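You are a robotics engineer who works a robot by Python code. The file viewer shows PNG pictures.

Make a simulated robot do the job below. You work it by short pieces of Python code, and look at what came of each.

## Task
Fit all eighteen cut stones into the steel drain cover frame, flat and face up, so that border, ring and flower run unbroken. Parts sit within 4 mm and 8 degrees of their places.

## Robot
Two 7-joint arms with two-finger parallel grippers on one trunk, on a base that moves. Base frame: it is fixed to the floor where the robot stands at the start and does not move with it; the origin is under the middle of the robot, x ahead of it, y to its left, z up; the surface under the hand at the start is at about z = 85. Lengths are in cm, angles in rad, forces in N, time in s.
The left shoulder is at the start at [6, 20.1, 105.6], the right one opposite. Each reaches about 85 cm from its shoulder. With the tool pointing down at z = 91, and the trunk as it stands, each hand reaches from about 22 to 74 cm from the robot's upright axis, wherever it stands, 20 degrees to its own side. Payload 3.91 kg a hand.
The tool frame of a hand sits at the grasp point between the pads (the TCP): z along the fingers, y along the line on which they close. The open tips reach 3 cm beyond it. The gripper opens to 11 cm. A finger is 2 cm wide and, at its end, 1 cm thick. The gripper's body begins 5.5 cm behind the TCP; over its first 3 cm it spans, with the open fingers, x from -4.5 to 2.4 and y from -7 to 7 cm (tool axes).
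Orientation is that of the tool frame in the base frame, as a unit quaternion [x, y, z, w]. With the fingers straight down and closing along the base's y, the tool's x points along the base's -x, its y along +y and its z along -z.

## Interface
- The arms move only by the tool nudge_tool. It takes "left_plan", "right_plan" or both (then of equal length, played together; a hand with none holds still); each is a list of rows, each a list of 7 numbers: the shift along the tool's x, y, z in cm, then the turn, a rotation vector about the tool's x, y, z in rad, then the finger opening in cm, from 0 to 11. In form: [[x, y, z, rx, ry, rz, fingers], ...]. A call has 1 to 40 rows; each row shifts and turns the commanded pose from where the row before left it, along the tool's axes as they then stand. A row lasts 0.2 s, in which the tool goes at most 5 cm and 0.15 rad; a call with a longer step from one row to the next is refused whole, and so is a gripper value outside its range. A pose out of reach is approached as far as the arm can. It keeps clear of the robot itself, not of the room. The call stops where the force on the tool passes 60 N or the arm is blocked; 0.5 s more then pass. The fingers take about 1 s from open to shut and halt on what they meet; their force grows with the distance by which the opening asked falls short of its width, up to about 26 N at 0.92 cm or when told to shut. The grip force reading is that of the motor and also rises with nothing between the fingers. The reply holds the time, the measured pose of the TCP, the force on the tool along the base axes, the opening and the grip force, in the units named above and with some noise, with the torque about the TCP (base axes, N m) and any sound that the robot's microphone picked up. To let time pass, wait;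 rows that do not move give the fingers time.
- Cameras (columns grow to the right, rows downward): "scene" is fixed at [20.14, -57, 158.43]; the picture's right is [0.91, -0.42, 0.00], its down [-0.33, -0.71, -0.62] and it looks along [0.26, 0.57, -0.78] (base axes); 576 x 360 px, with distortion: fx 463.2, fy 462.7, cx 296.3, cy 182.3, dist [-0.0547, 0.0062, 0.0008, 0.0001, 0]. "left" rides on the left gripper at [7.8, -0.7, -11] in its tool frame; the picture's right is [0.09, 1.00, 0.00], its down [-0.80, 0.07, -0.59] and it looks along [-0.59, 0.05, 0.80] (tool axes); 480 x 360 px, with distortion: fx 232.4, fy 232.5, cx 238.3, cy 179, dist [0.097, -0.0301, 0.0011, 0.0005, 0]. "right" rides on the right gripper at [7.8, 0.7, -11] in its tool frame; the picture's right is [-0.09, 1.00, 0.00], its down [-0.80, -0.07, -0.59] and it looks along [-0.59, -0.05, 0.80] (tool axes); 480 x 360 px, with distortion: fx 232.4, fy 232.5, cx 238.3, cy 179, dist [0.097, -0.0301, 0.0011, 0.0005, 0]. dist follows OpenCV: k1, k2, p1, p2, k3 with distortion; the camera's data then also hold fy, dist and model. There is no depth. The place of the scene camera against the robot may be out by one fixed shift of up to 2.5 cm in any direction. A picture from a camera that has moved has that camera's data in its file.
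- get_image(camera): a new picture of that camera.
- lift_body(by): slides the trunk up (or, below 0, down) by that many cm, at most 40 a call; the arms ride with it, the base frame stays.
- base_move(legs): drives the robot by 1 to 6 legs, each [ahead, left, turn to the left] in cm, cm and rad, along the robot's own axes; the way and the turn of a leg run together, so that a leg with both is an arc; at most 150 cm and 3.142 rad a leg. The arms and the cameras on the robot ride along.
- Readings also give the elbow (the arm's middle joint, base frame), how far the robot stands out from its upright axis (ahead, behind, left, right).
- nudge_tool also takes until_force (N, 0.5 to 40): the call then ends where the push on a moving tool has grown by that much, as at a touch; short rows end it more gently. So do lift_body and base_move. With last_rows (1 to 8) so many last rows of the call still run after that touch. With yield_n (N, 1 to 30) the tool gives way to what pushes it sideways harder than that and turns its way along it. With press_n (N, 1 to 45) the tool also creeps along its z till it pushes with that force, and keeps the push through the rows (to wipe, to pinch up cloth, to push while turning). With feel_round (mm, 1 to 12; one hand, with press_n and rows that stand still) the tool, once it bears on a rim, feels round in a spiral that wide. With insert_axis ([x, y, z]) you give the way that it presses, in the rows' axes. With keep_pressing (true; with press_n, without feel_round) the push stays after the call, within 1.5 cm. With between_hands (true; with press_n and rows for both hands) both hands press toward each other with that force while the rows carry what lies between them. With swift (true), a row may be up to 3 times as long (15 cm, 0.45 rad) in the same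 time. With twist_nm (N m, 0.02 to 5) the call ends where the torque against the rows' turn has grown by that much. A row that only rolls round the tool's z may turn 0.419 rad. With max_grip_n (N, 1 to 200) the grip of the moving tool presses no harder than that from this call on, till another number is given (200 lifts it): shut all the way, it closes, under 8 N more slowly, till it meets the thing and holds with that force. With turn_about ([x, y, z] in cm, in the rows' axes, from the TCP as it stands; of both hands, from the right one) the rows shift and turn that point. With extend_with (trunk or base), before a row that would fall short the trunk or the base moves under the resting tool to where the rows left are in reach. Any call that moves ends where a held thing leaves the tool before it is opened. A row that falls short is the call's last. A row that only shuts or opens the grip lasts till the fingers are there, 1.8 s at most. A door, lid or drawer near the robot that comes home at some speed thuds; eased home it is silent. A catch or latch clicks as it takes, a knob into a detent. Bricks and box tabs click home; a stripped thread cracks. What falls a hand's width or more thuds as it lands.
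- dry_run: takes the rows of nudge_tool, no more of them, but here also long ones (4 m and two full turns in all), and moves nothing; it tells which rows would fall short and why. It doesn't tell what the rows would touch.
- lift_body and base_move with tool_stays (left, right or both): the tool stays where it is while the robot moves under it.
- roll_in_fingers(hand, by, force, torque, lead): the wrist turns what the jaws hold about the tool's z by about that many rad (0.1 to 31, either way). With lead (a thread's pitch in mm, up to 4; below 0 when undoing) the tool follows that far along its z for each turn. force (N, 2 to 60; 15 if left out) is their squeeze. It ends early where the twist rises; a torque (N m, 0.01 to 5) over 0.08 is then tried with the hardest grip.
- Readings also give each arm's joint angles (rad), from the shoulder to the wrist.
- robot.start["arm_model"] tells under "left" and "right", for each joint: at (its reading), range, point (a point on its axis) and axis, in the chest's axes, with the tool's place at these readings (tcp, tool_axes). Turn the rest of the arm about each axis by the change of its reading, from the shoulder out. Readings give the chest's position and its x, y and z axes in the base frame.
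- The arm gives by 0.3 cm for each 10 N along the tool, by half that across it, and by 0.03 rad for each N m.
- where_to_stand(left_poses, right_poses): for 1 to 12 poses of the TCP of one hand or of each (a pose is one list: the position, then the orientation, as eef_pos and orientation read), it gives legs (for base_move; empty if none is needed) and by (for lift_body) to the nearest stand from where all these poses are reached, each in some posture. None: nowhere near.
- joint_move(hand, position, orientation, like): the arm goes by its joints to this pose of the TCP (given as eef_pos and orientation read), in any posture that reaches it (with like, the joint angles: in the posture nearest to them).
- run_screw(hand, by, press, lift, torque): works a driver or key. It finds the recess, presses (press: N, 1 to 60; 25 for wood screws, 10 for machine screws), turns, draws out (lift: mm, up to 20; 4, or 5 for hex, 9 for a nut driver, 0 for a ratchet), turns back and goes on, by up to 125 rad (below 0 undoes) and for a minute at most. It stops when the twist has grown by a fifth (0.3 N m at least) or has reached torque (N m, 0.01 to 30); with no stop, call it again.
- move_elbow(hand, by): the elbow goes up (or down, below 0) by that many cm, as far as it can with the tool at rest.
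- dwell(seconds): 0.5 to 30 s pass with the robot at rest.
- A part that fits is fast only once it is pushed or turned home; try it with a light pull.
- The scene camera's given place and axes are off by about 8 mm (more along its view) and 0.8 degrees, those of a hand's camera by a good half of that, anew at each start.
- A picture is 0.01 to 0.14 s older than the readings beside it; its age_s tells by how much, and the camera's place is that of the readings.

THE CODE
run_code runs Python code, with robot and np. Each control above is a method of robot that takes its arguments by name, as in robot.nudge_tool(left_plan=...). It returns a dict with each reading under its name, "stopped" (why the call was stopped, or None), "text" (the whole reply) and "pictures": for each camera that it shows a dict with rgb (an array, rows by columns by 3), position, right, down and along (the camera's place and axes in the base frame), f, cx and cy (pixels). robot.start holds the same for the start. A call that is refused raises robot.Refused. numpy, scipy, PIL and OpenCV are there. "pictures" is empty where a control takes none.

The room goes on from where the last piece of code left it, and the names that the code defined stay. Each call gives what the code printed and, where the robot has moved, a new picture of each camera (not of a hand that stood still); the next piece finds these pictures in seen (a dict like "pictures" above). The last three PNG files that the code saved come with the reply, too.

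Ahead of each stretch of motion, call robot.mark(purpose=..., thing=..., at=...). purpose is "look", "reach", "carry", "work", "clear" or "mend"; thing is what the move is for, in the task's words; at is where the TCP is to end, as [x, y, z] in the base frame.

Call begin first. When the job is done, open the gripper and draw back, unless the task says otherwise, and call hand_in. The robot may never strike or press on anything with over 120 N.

Request:
begin()

```text
The code runs in /workdir/runs/start0.
time_s: 0.0
left_eef_pos: [23.53, 20.56, 107.78]
left_orientation: [-0.072, 0.953, -0.182, 0.232]
left_wrist_force: [-1.2, 0.8, -0.3]
left_torque: [0.02, 0.0, 0.03]
left_width: 11.01
left_finger_force: 0.0
left_joint angles: [0.033, -0.752, 0.019, 2.461, 0.037, 0.946, 0.031]
left_elbow: [-17.11, 27.91, 129.05]
right_eef_pos: [41.36, -16.55, 118.72]
right_orientation: [0.0, 1.0, 0.0, 0.001]
right_wrist_force: [0.6, 0.6, 0.5]
right_torque: [0.0, -0.02, -0.01]
right_width: 10.99
right_finger_force: 0.1
right_joint angles: [-0.213, 0.218, 0.234, 1.438, -0.365, 1.642, 0.447]
right_elbow: [13.19, -29.96, 136.8]
trunk travel left (down, up): [-50.0, 9.0]
robot x, y, heading: [-0.25, 0.27, -0.004]
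stands out: [46.3, 28.7, 34.3, 37.5]
chest position: [0.16, -0.02, 105.61]
chest axes: [[1.0, 0.0, -0.0005], [0.0, 1.0, -0.0001], [0.0005, 0.0001, 1.0]]
at 0 s; pictures: scene, right, left
```

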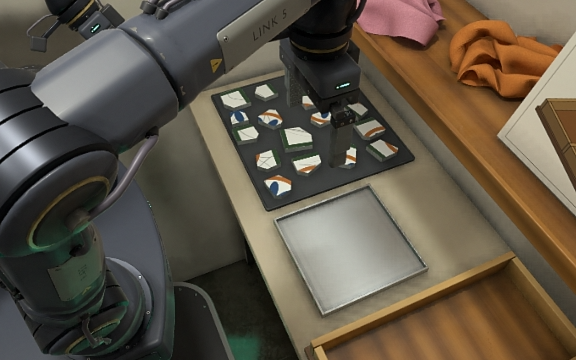

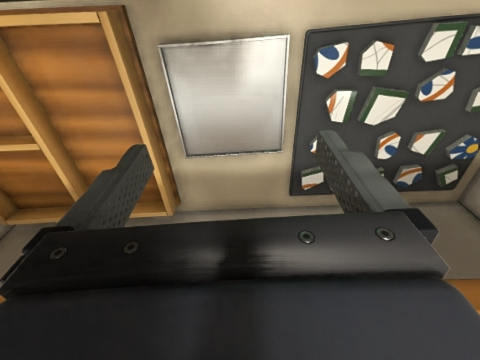

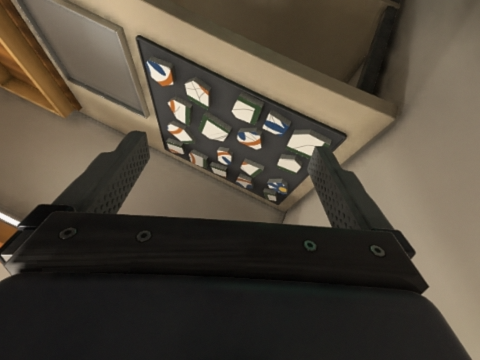

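```python
import cv2, os, json
from PIL import Image
print(os.getcwd())
st=robot.start
print(st.keys())
for k,v in st['pictures'].items():
    print(k,{kk:(vv if kk!='rgb' else vv.shape) for kk,vv in v.items()})
print(st['text'])
print(st['arm_model'])
def save(name,img,s=1):
    if s!=1: img=cv2.resize(img,None,fx=s,fy=s,interpolation=cv2.INTER_CUBIC)
    Image.fromarray(img).save(name)
save('s0.png',st['pictures']['scene']['rgb'],3)
save('r0.png',st['pictures']['right']['rgb'],3)
save('l0.png',st['pictures']['left']['rgb'],3)
```

```text
/workdir/runs/start0
dict_keys(['stopped', 'text', 'time_s', 'left_eef_pos', 'left_orientation', 'left_wrist_force', 'left_torque', 'left_width', 'left_finger_force', 'left_joint angles', 'left_elbow', 'right_eef_pos', 'right_orientation', 'right_wrist_force', 'right_torque', 'right_width', 'right_finger_force', 'right_joint angles', 'right_elbow', 'trunk travel left (down, up)', 'robot x, y, heading', 'stands out', 'chest position', 'chest axes', 'pictures', 'arm_model'])
scene {'position': array([ 20.14, -57.  , 158.43]), 'right': array([ 0.9078, -0.4195,  0.    ]), 'down': array([-0.3283, -0.7103, -0.6227]), 'along': array([ 0.2612,  0.5652, -0.7825]), 'f': 463.2, 'cx': 296.3, 'cy': 182.3, 'fy': 462.7, 'dist': array([-0.0547,  0.0062,  0.0008,  0.0001,  0.    ]), 'model': 'radial', 'age_s': 0.051, 'rgb': (360, 576, 3)}
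right {'position': array([ 33.46, -15.89, 129.93]), 'right': array([9.010e-02, 9.959e-01, 8.000e-04]), 'down': array([ 0.8019, -0.0729,  0.593 ]), 'along': array([ 0.5906, -0.0528, -0.8052]), 'f': 232.4, 'cx': 238.3, 'cy': 179.0, 'fy': 232.5, 'dist': array([ 0.097 , -0.0301,  0.0011,  0.0005,  0.    ]), 'model': 'radial', 'age_s': 0.035, 'rgb': (360, 480, 3)}
left {'position': array([ 11.57,  21.76, 113.94]), 'right': array([-0.1275,  0.9013, -0.4139]), 'down': array([0.4248, 0.4267, 0.7984]), 'along': array([ 0.8963, -0.0741, -0.4373]), 'f': 232.4, 'cx': 238.3, 'cy': 179.0, 'fy': 232.5, 'dist': array([ 0.097 , -0.0301,  0.0011,  0.0005,  0.    ]), 'model': 'radial', 'age_s': 0.028, 'rgb': (360, 480, 3)}
time_s: 0.0
left_eef_pos: [23.53, 20.56, 107.78]
left_orientation: [-0.072, 0.953, -0.182, 0.232]
left_wrist_force: [-1.2, 0.8, -0.3]
left_torque: [0.02, 0.0, 0.03]
left_width: 11.01
left_finger_force: 0.0
left_joint angles: [0.033, -0.752, 0.019, 2.461, 0.037, 0.946, 0.031]
left_elbow: [-17.11, 27.91, 129.05]
right_eef_pos: [41.36, -16.55, 118.72]
right_orientation: [0.0, 1.0, 0.0, 0.001]
right_wrist_force: [0.6, 0.6, 0.5]
right_torque: [0.0, -0.02, -0.01]
right_width: 10.99
right_finger_force: 0.1
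right_joint angles: [-0.213, 0.218, 0.234, 1.438, -0.365, 1.642, 0.447]
right_elbow: [13.19, -29.96, 136.8]
trunk travel left (down, up): [-50.0, 9.0]
robot x, y, heading: [-0.25, 0.27, -0.004]
stands out: [46.3, 28.7, 34.3, 37.5]
chest position: [0.16, -0.02, 105.61]
chest axes: [[1.0, 0.0, -0.0005], [0.0, 1.0, -0.0001], [0.0005, 0.0001, 1.0]]
{'left': {'at': [0.03246, -0.75206, 0.01972, 2.46091, 0.03735, 0.94544, 0.03124], 'range': [[-2.25147, 2.25147], [-1.46608, 2.05949], [-2.56563, 2.56563], [0.03491, 2.6529], [-2.86234, 2.86234], [-2.00713, 2.00713], [-3.00197, 3.00197]], 'point': [[5.95, 14.61, -15.09], [5.95, 20.13, 0.03], [-0.98, 22.46, 7.06], [-17.15, 27.89, 23.46], [-7.26, 27.6, 22.11], [13.75, 27.0, 19.23], [17.04, 24.81, 13.44]], 'axis': [[-0.0005, 0.3428, 0.9394], [-0.0324, 0.9389, -0.3426], [0.6832, -0.2294, -0.6933], [-0.018, 0.9438, -0.3301], [-0.9904, 0.0285, 0.1357], [-0.0232, 0.9308, -0.3648], [-0.4688, 0.3122, 0.8263]], 'slides': [False, False, False, False, False, False, False], 'tcp': [23.37, 20.6, 2.29], 'tool_axes': [[-0.8818, -0.2192, -0.4175], [-0.0508, 0.9244, -0.3781], [0.4688, -0.3122, -0.8263]]}, 'right': {'at': [-0.21241, 0.21904, 0.2337, 1.43885, -0.36565, 1.64183, 0.44768], 'range': [[-2.25147, 2.25147], [-1.46608, 2.05949], [-2.56563, 2.56563], [0.03491, 2.6529], [-2.86234, 2.86234], [-2.00713, 2.00713], [-3.00197, 3.00197]], 'point': [[5.95, -14.63, -15.09], [5.95, -20.15, 0.02], [8.09, -23.11, 9.48], [13.11, -30.01, 31.55], [22.09, -25.71, 32.26], [41.18, -16.58, 33.78], [41.18, -16.57, 26.78]], 'axis': [[0.0005, 0.343, -0.9394], [-0.211, 0.9182, 0.3352], [0.2119, -0.2918, 0.9327], [-0.4263, 0.8312, 0.3569], [0.8997, 0.4307, 0.0715], [-0.4318, 0.902, 0.0003], [0.0004, 0.0005, -1.0]], 'slides': [False, False, False, False, False, False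, False], 'tcp': [41.19, -16.56, 13.28], 'tool_axes': [[-1.0, 0.0011, -0.0004], [0.0011, 1.0, 0.0005], [0.0004, 0.0005, -1.0]]}}
at 0 s; pictures: s0.png, r0.png, l0.png
```

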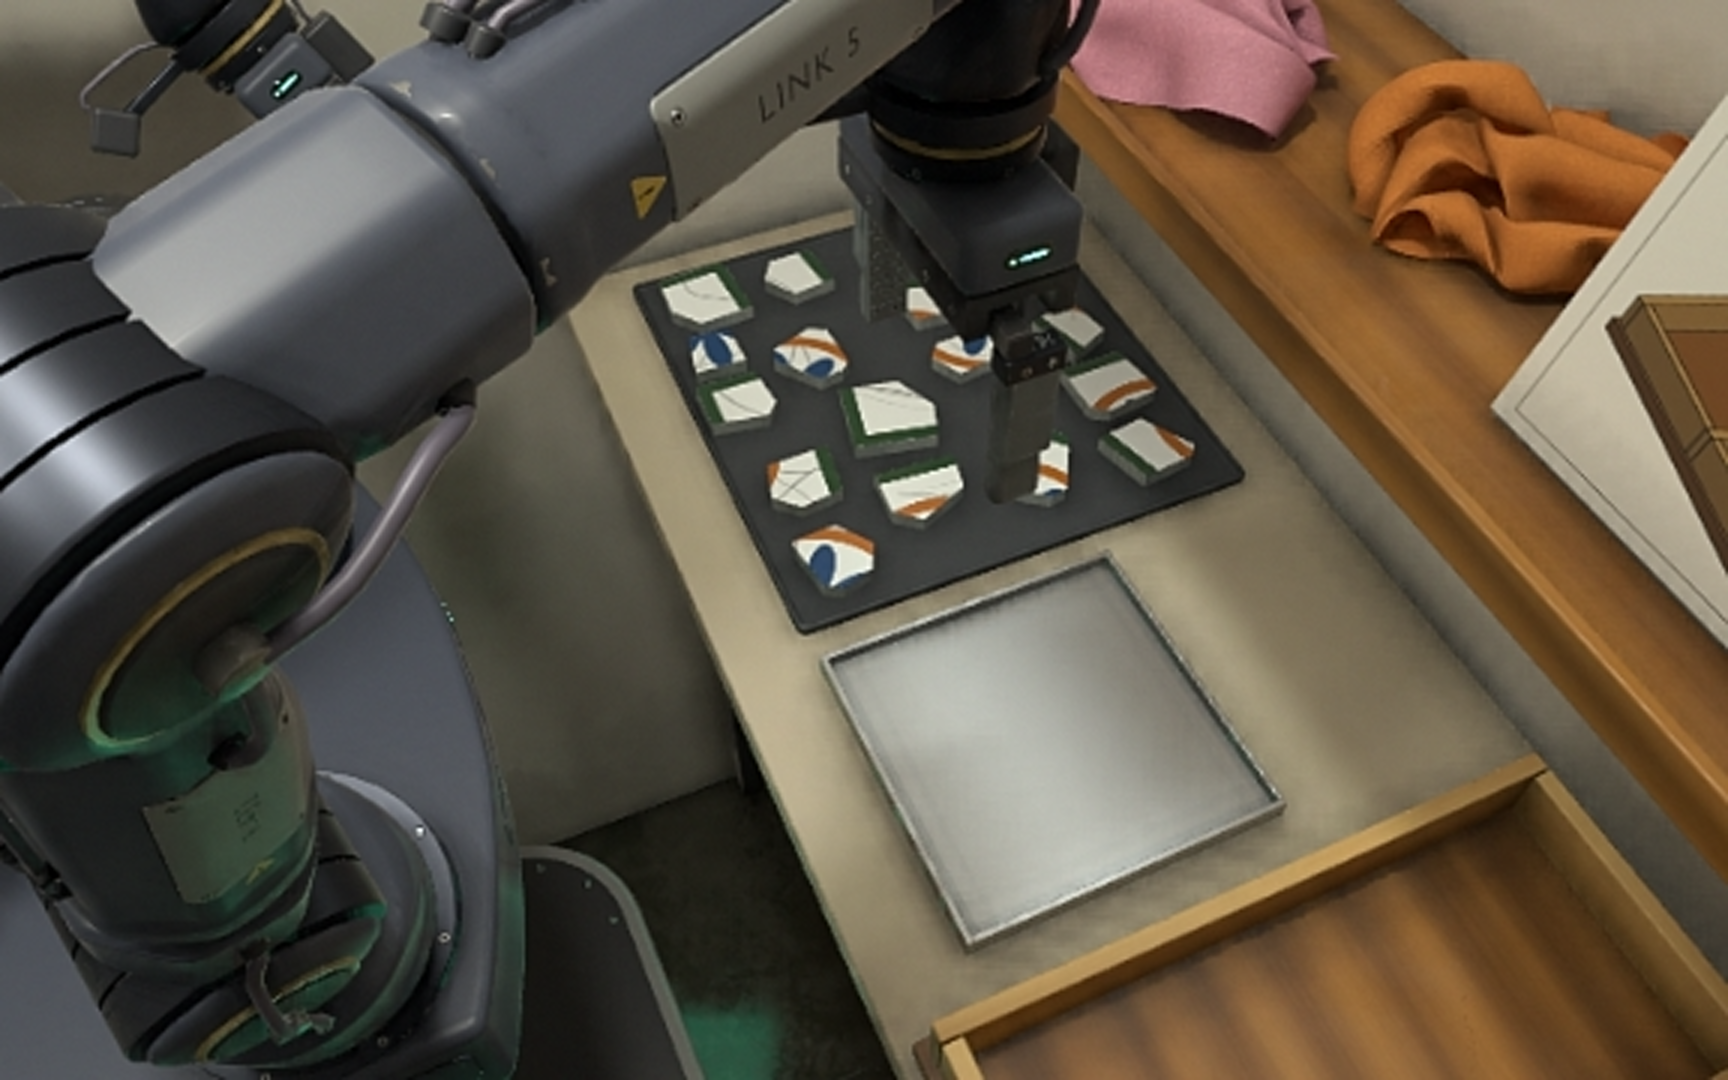

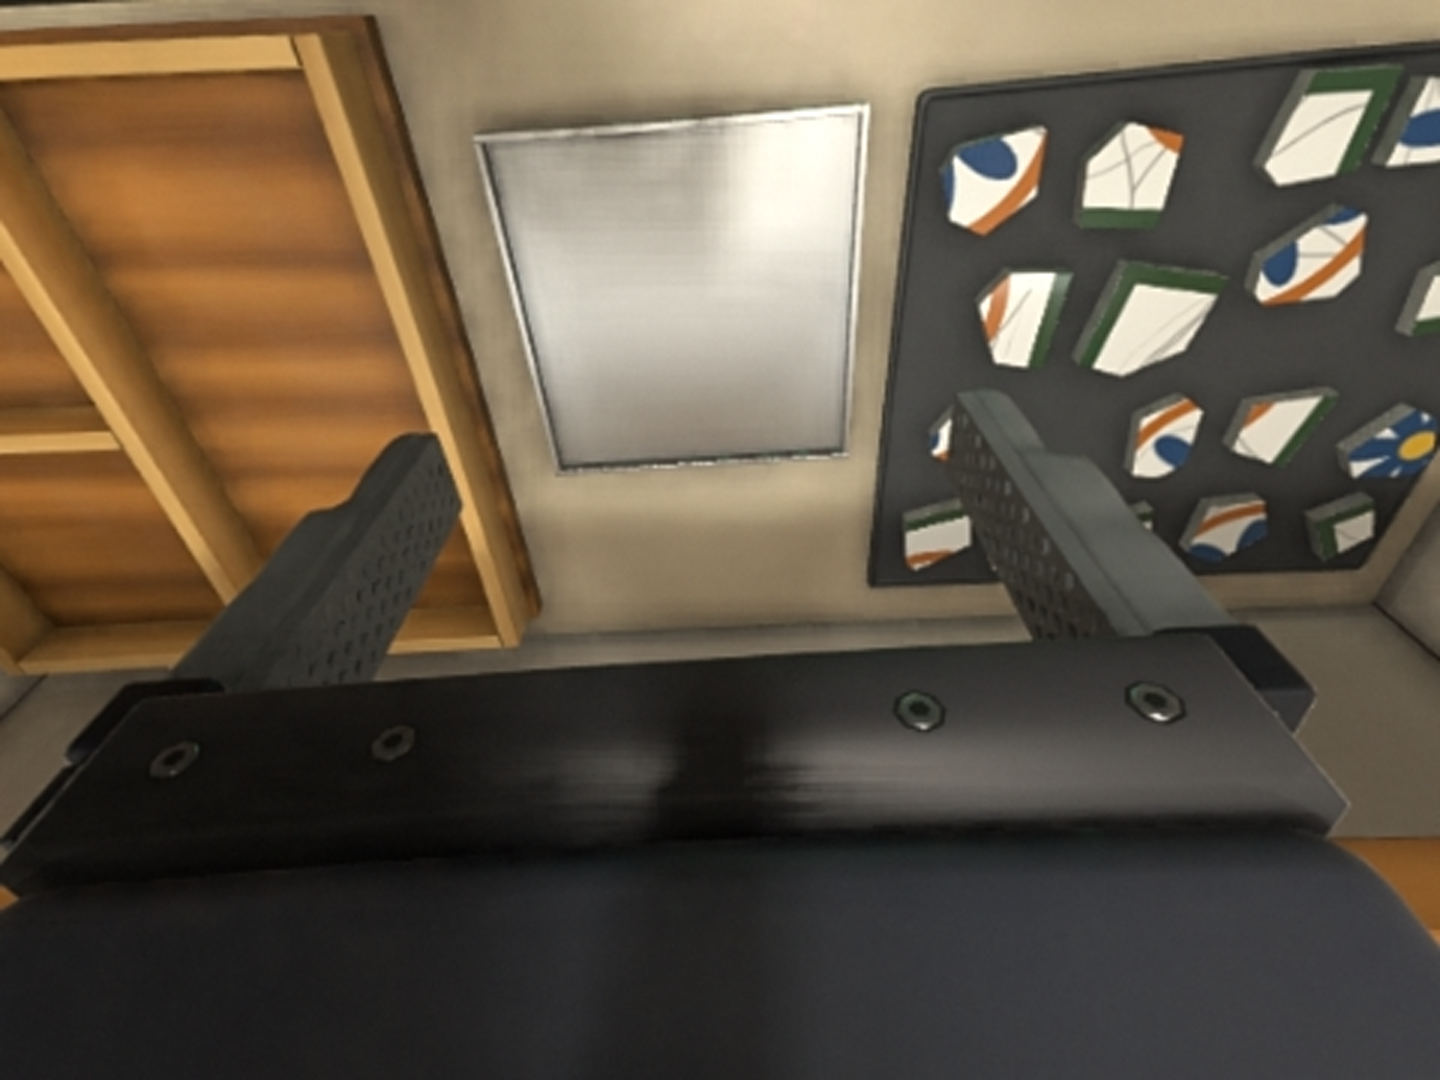

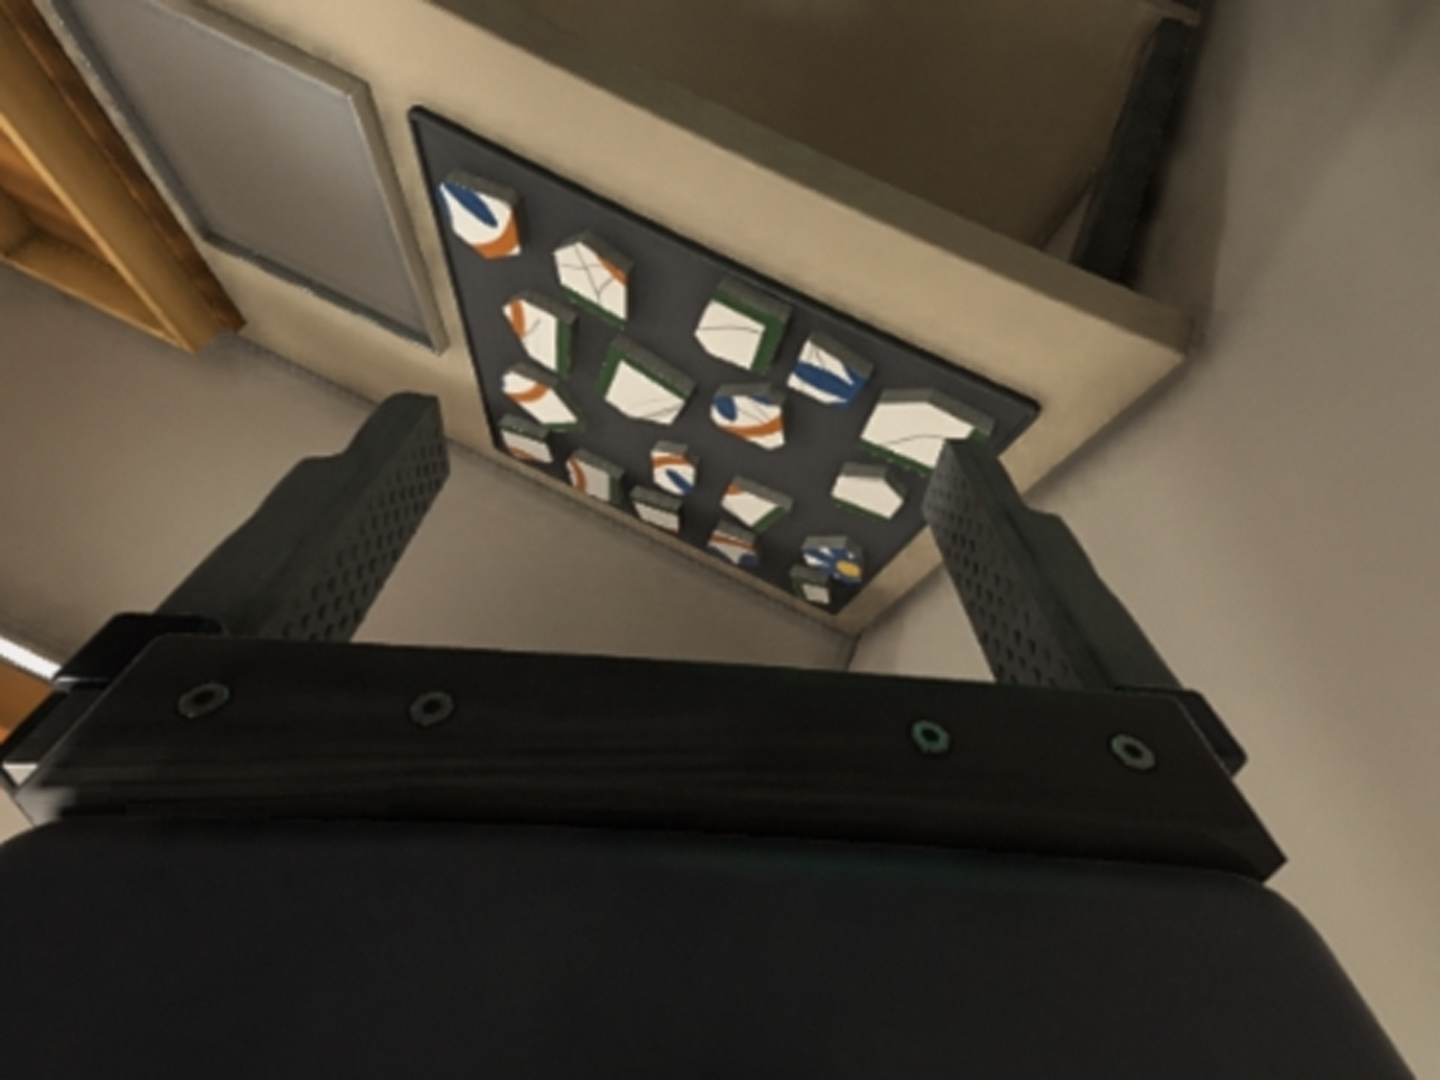

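```python
import time
from scipy.spatial.transform import Rotation as Rot
def camK(c): return np.array([[c['f'],0,c['cx']],[0,c['fy'],c['cy']],[0,0,1.]])
def camR(c):
    R=np.array([c['right'],c['down'],c['along']],float)
    u,s,vt=np.linalg.svd(R); return u@vt
def proj(c,P):
    P=np.asarray(P,float); sh=P.shape[:-1]
    X=(P.reshape(-1,3)-c['position'])@camR(c).T
    x=X[:,0]/X[:,2]; y=X[:,1]/X[:,2]
    k1,k2,p1,p2,k3=c['dist']; r2=x*x+y*y
    rad=1+k1*r2+k2*r2*r2+k3*r2**3
    xd=x*rad+2*p1*x*y+p2*(r2+2*x*x); yd=y*rad+p1*(r2+2*y*y)+2*p2*x*y
    uv=np.stack([c['f']*xd+c['cx'],c['fy']*yd+c['cy']],-1)
    uv[(X[:,2]<=0)|(r2>2.6)]=-1e4
    return uv.reshape(*sh,2)
def rays(c,uv):
    uv=np.asarray(uv,float).reshape(-1,1,2)
    n=cv2.undistortPointsIter(uv,camK(c),np.array(c['dist'],float),None,None,(3,50,1e-9)).reshape(-1,2)
    return np.c_[n,np.ones(len(n))]@camR(c)
def back(c,uv,z):
    d=rays(c,uv); t=(z-c['position'][2])/d[:,2]
    return c['position']+d*t[:,None]
def rect(c,z,x0,x1,y0,y1,s=20,img=None,interp=cv2.INTER_CUBIC):
    # top view: up=+x, left=+y
    H=int(round((x1-x0)*s));W=int(round((y1-y0)*s))
    xs=x1-(np.arange(H)+.5)/s; ys=y1-(np.arange(W)+.5)/s
    P=np.stack([np.repeat(xs[:,None],W,1),np.repeat(ys[None],H,0),np.full((H,W),z)],-1)
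    uv=proj(c,P).astype(np.float32)
    return cv2.remap(c['rgb'] if img is None else img,uv[...,0],uv[...,1],interp)
def grid(im,x0,x1,y0,y1,s,step=5):
    im=np.ascontiguousarray(np.clip(im,0,255).astype(np.uint8)).copy()
    for x in np.arange(np.ceil(x0/step)*step,x1,step):
        r=int((x1-x)*s); cv2.line(im,(0,r),(12,r),(0,255,255),1); cv2.putText(im,'%g'%x,(14,r+4),0,0.45,(0,255,255),1)
    for y in np.arange(np.ceil(y0/step)*step,y1,step):
        r=int((y1-y)*s); cv2.line(im,(r,0),(r,12),(0,255,255),1); cv2.putText(im,'%g'%y,(r-8,26),0,0.45,(0,255,255),1)
    return im
def snap(cam,n=6):
    ps=[robot.get_image(camera=cam)['pictures'][cam] for _ in range(n)]
    c=dict(ps[-1]); c['rgb']=np.mean([p['rgb'].astype(np.float32) for p in ps],0).astype(np.float32)
    for k in ['position','right','down','along']: c[k]=np.mean([p[k] for p in ps],0)
    c['spread']=np.std([p['position'] for p in ps],0)
    return c
def save(name,img,s=1):
    if s!=1: img=cv2.resize(img,None,fx=s,fy=s,interpolation=cv2.INTER_CUBIC)
    Image.fromarray(np.clip(img,0,255).astype(np.uint8)).save(name)
r=robot.get_image(camera='right'); print(r.keys(), r['text'])
V0={k:snap(k) for k in ['scene','right','left']}
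for k,c in V0.items():
    print(k,c['position'],c['spread'])
    save(k+'_rect.png',grid(rect(c,86.5,25,80,-35,45,18),25,80,-35,45,18))
```

```text
dict_keys(['stopped', 'text', 'taken', 'pictures']) taken
scene [ 20.14 -57.   158.43] [0.00000000e+00 0.00000000e+00 2.84217094e-14]
right [ 33.46 -15.89 129.93] [0.00000000e+00 0.00000000e+00 2.84217094e-14]
left [ 11.57  21.76 113.94] [0.00000000e+00 0.00000000e+00 1.42108547e-14]
at 0 s; pictures: scene_rect.png, right_rect.png, left_rect.png
```

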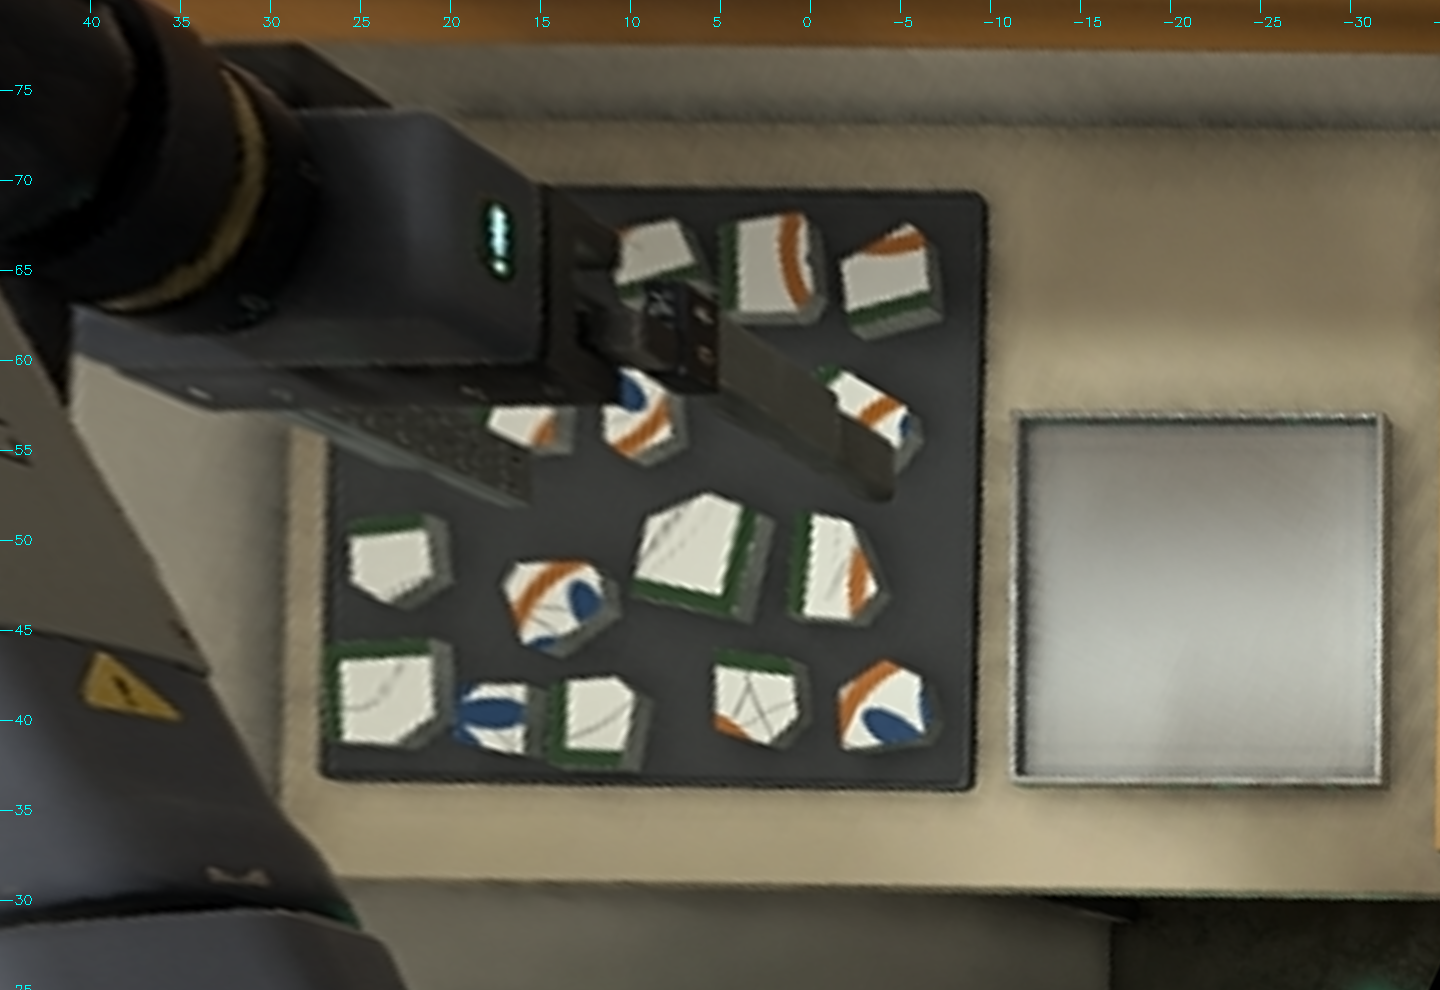

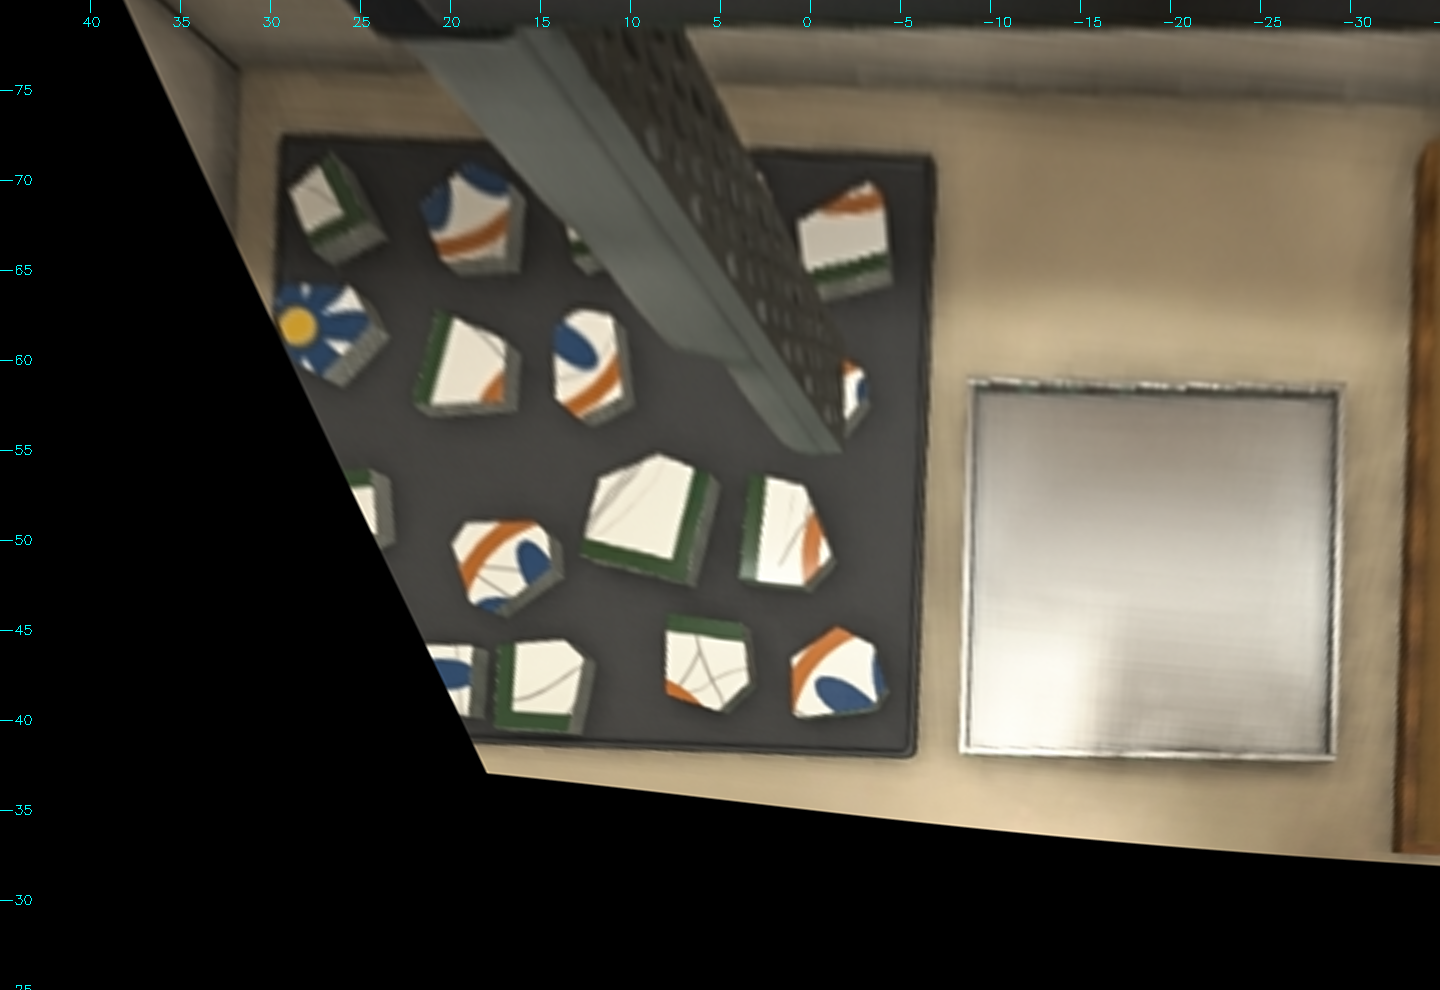

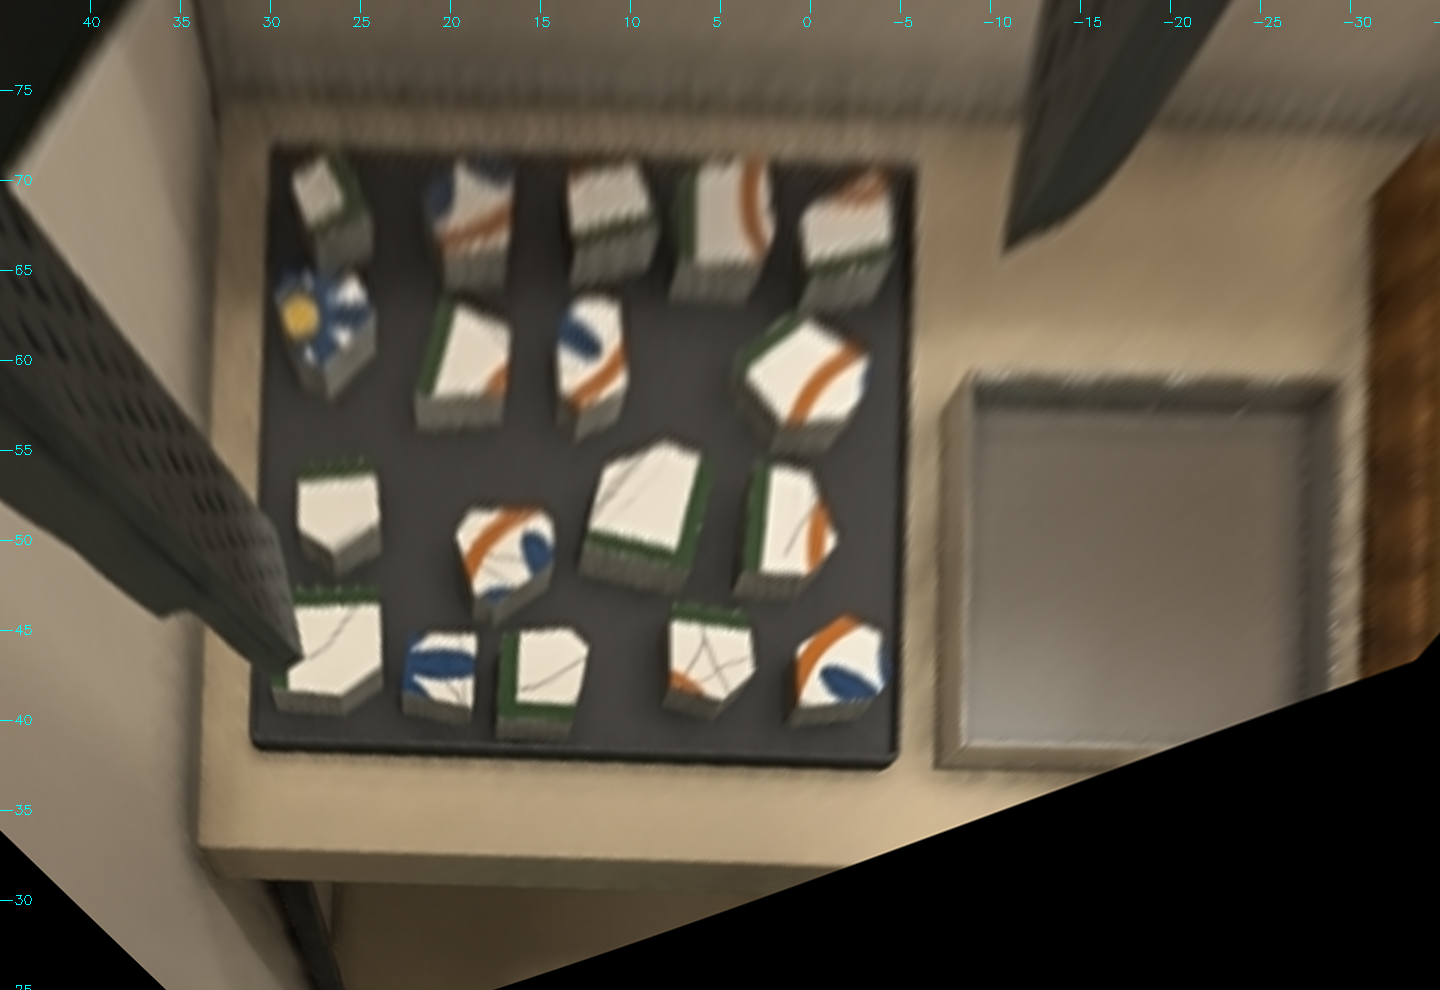

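```python
V0={k:snap(k,16) for k in ['scene','right','left']}
import pickle
pickle.dump(V0,open('V0.pkl','wb'))
def crop(c,u0,u1,v0,v1,s=8,step=10,gam=1.0):
    im=c['rgb'][v0:v1,u0:u1].astype(np.float32)
    im=cv2.resize(im,None,fx=s,fy=s,interpolation=cv2.INTER_CUBIC)
    im=255*(np.clip(im,0,255)/255)**gam
    im=np.ascontiguousarray(im.astype(np.uint8))
    for u in range(int(np.ceil(u0/step)*step),u1,step):
        p=int((u-u0+.5)*s); cv2.line(im,(p,0),(p,8),(0,255,255),1); cv2.putText(im,str(u),(p-12,20),0,0.4,(0,255,255),1)
    for v in range(int(np.ceil(v0/step)*step),v1,step):
        p=int((v-v0+.5)*s); cv2.line(im,(0,p),(8,p),(0,255,255),1); cv2.putText(im,str(v),(10,p+4),0,0.4,(0,255,255),1)
    return im
save('a.png',crop(V0['scene'],200,430,70,220,7,gam=.7))
save('b.png',crop(V0['right'],280,480,5,205,7,gam=.7))
save('c.png',crop(V0['left'],130,360,30,215,7,gam=.7))
```

```text
at 0 s; pictures: a.png, b.png, c.png
```

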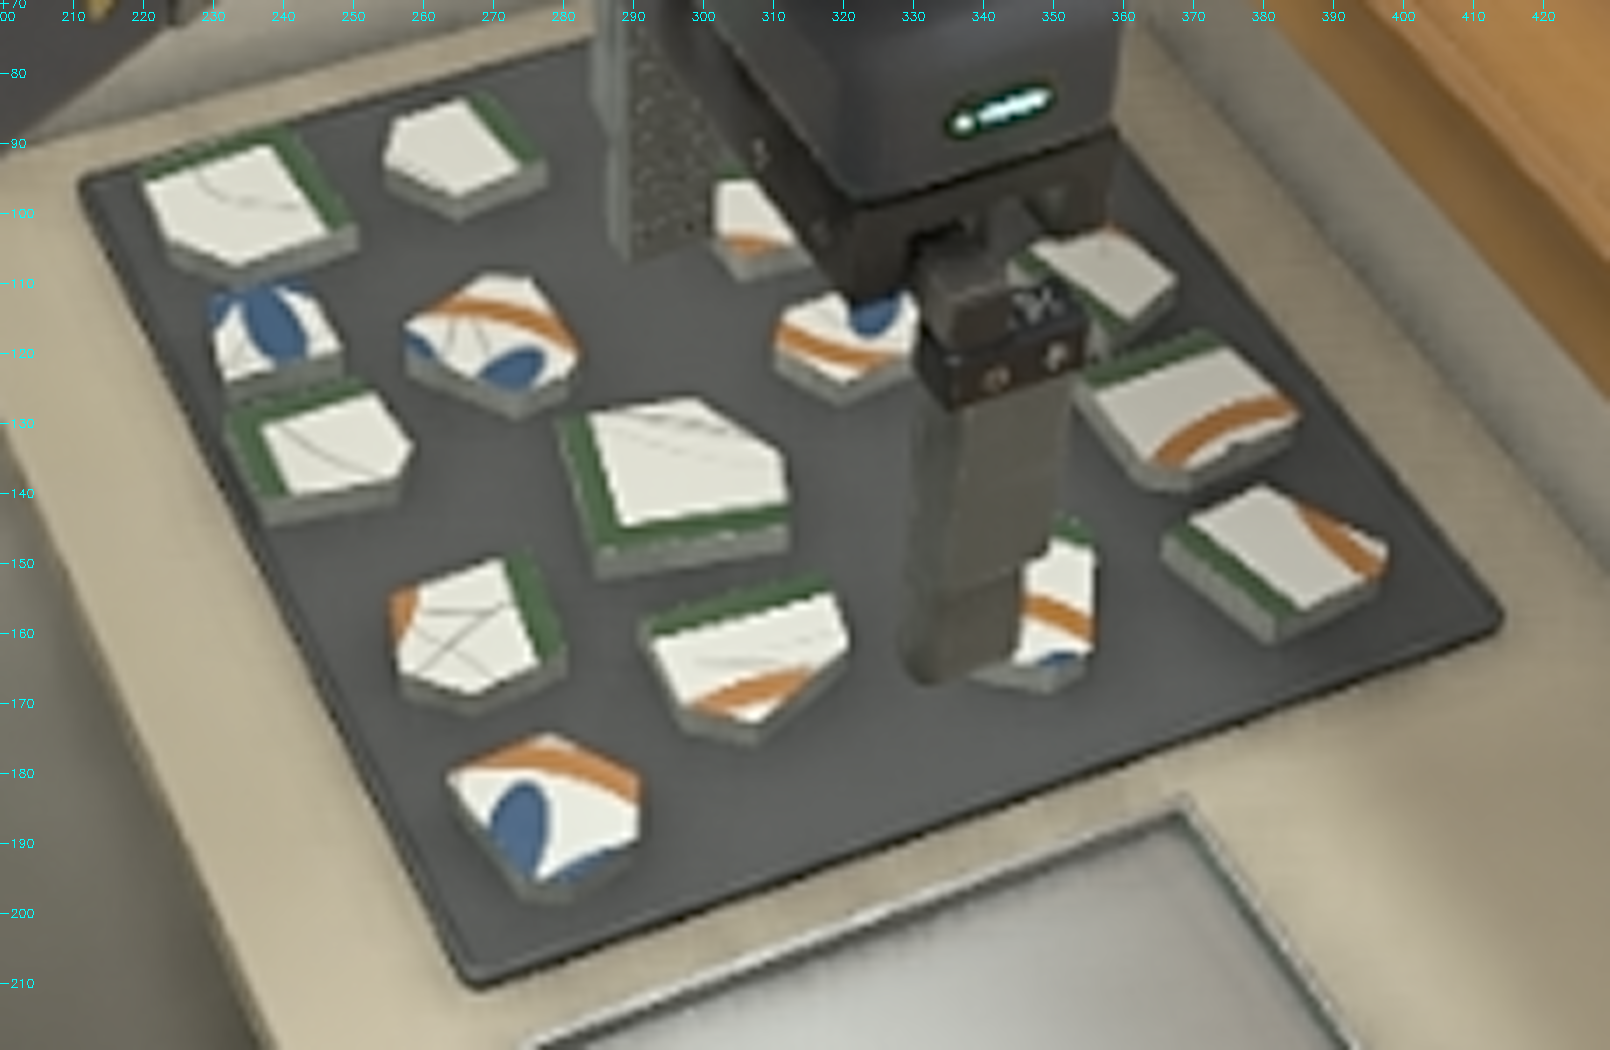

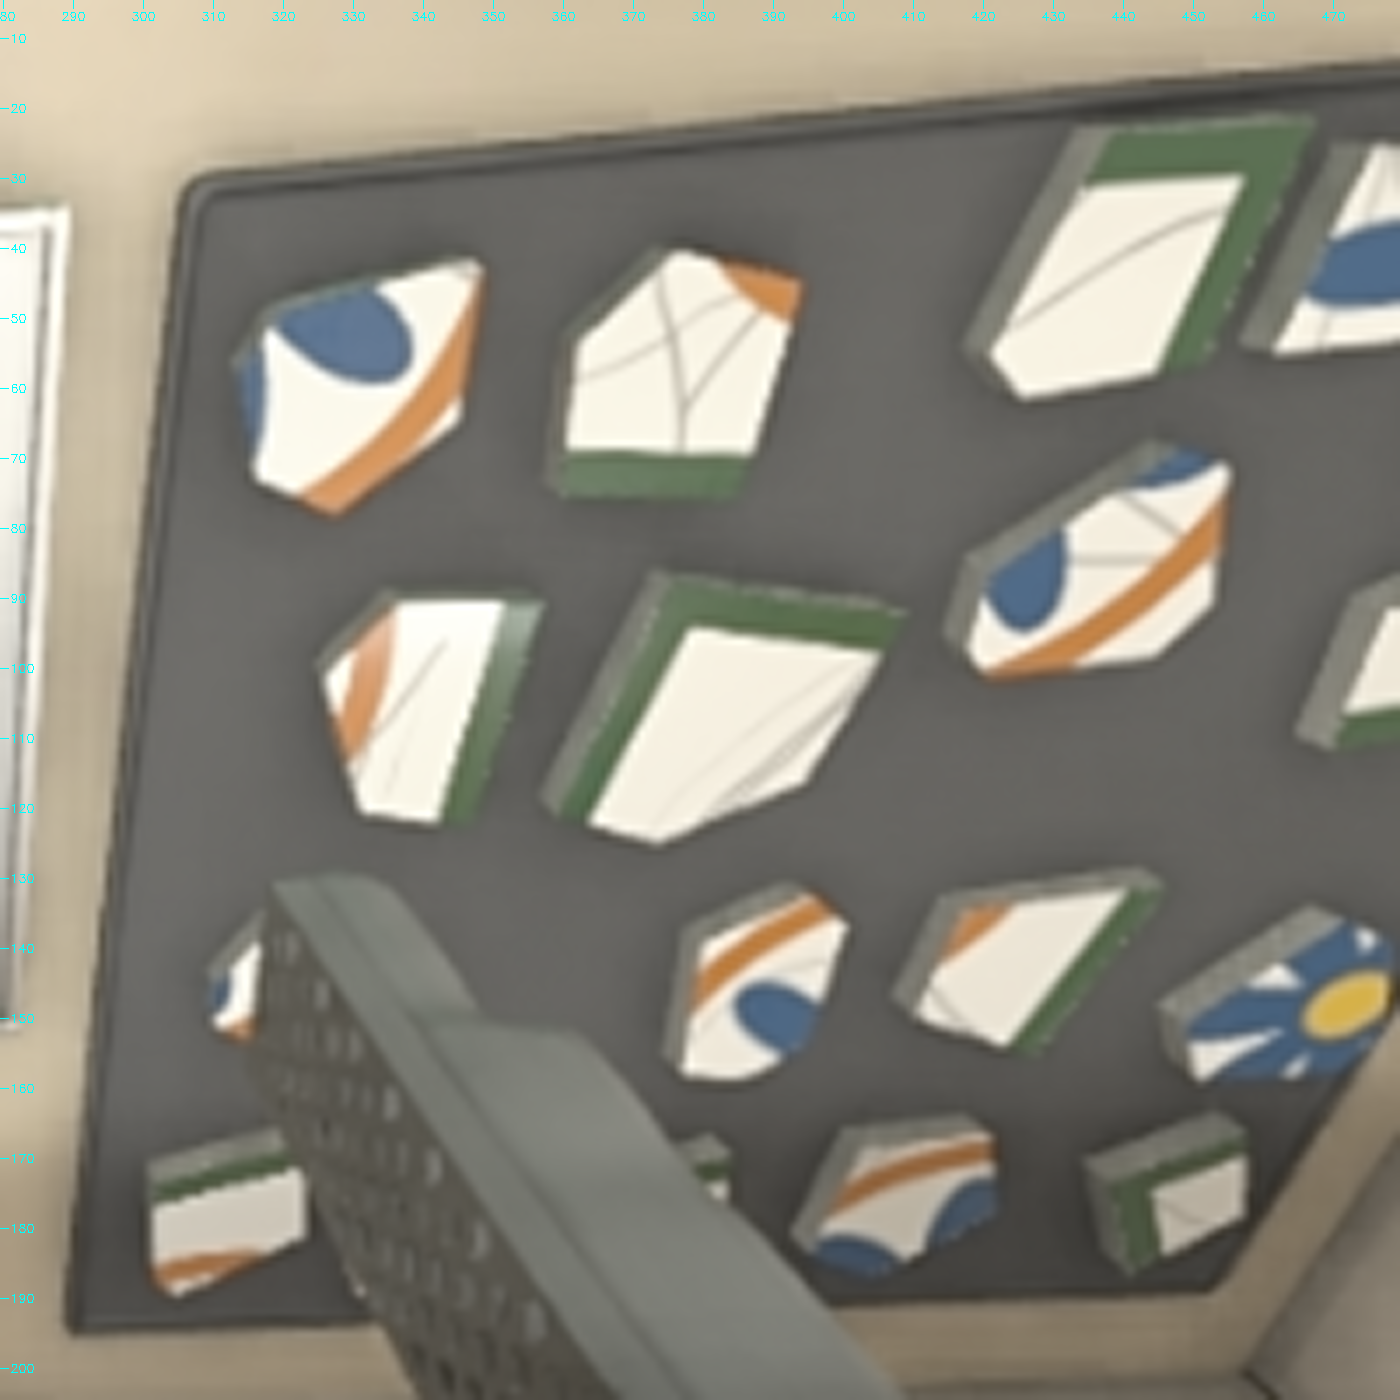

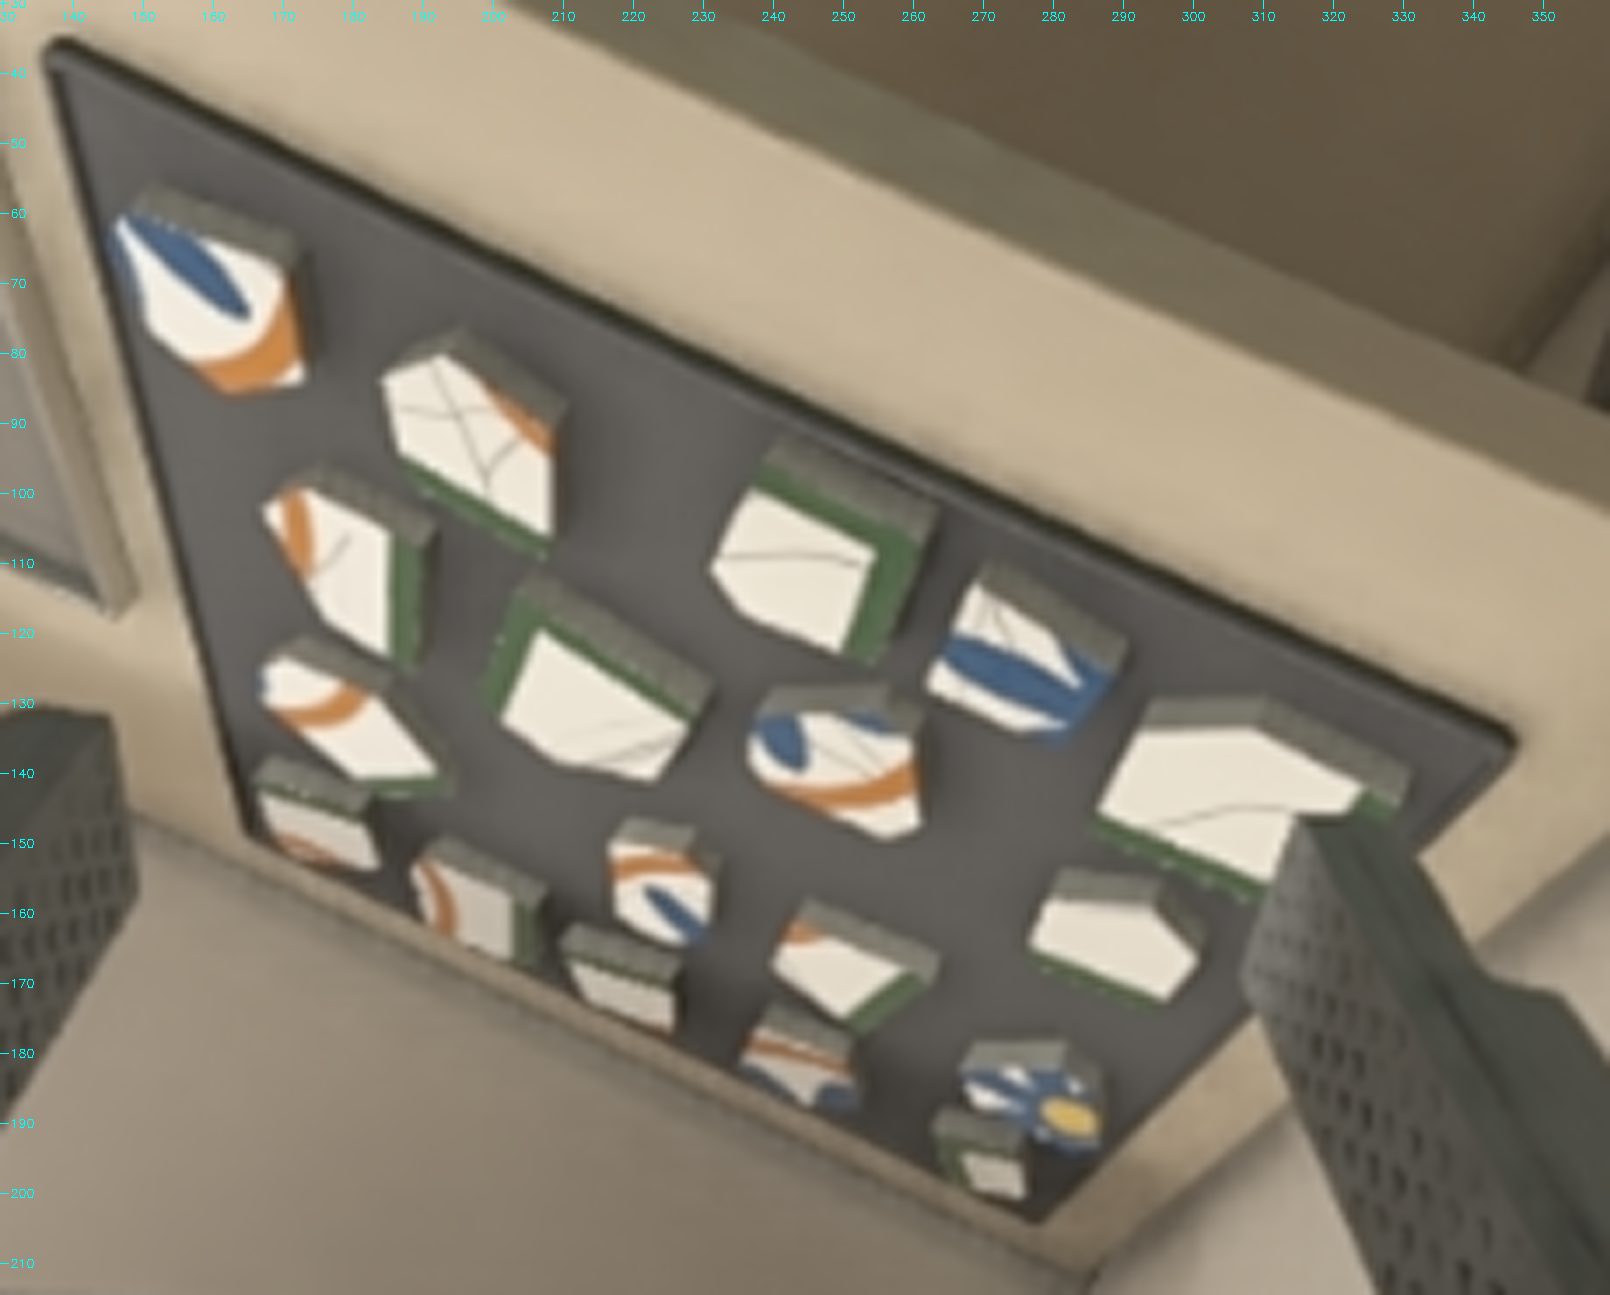

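```python
save('a.png',crop(V0['scene'],260,576,170,360,5,gam=.8))
save('b.png',crop(V0['right'],100,310,0,230,6,gam=.9))
save('c.png',crop(V0['left'],0,240,0,260,5,gam=.7))
```

```text
at 0 s; pictures: a.png, b.png, c.png
```

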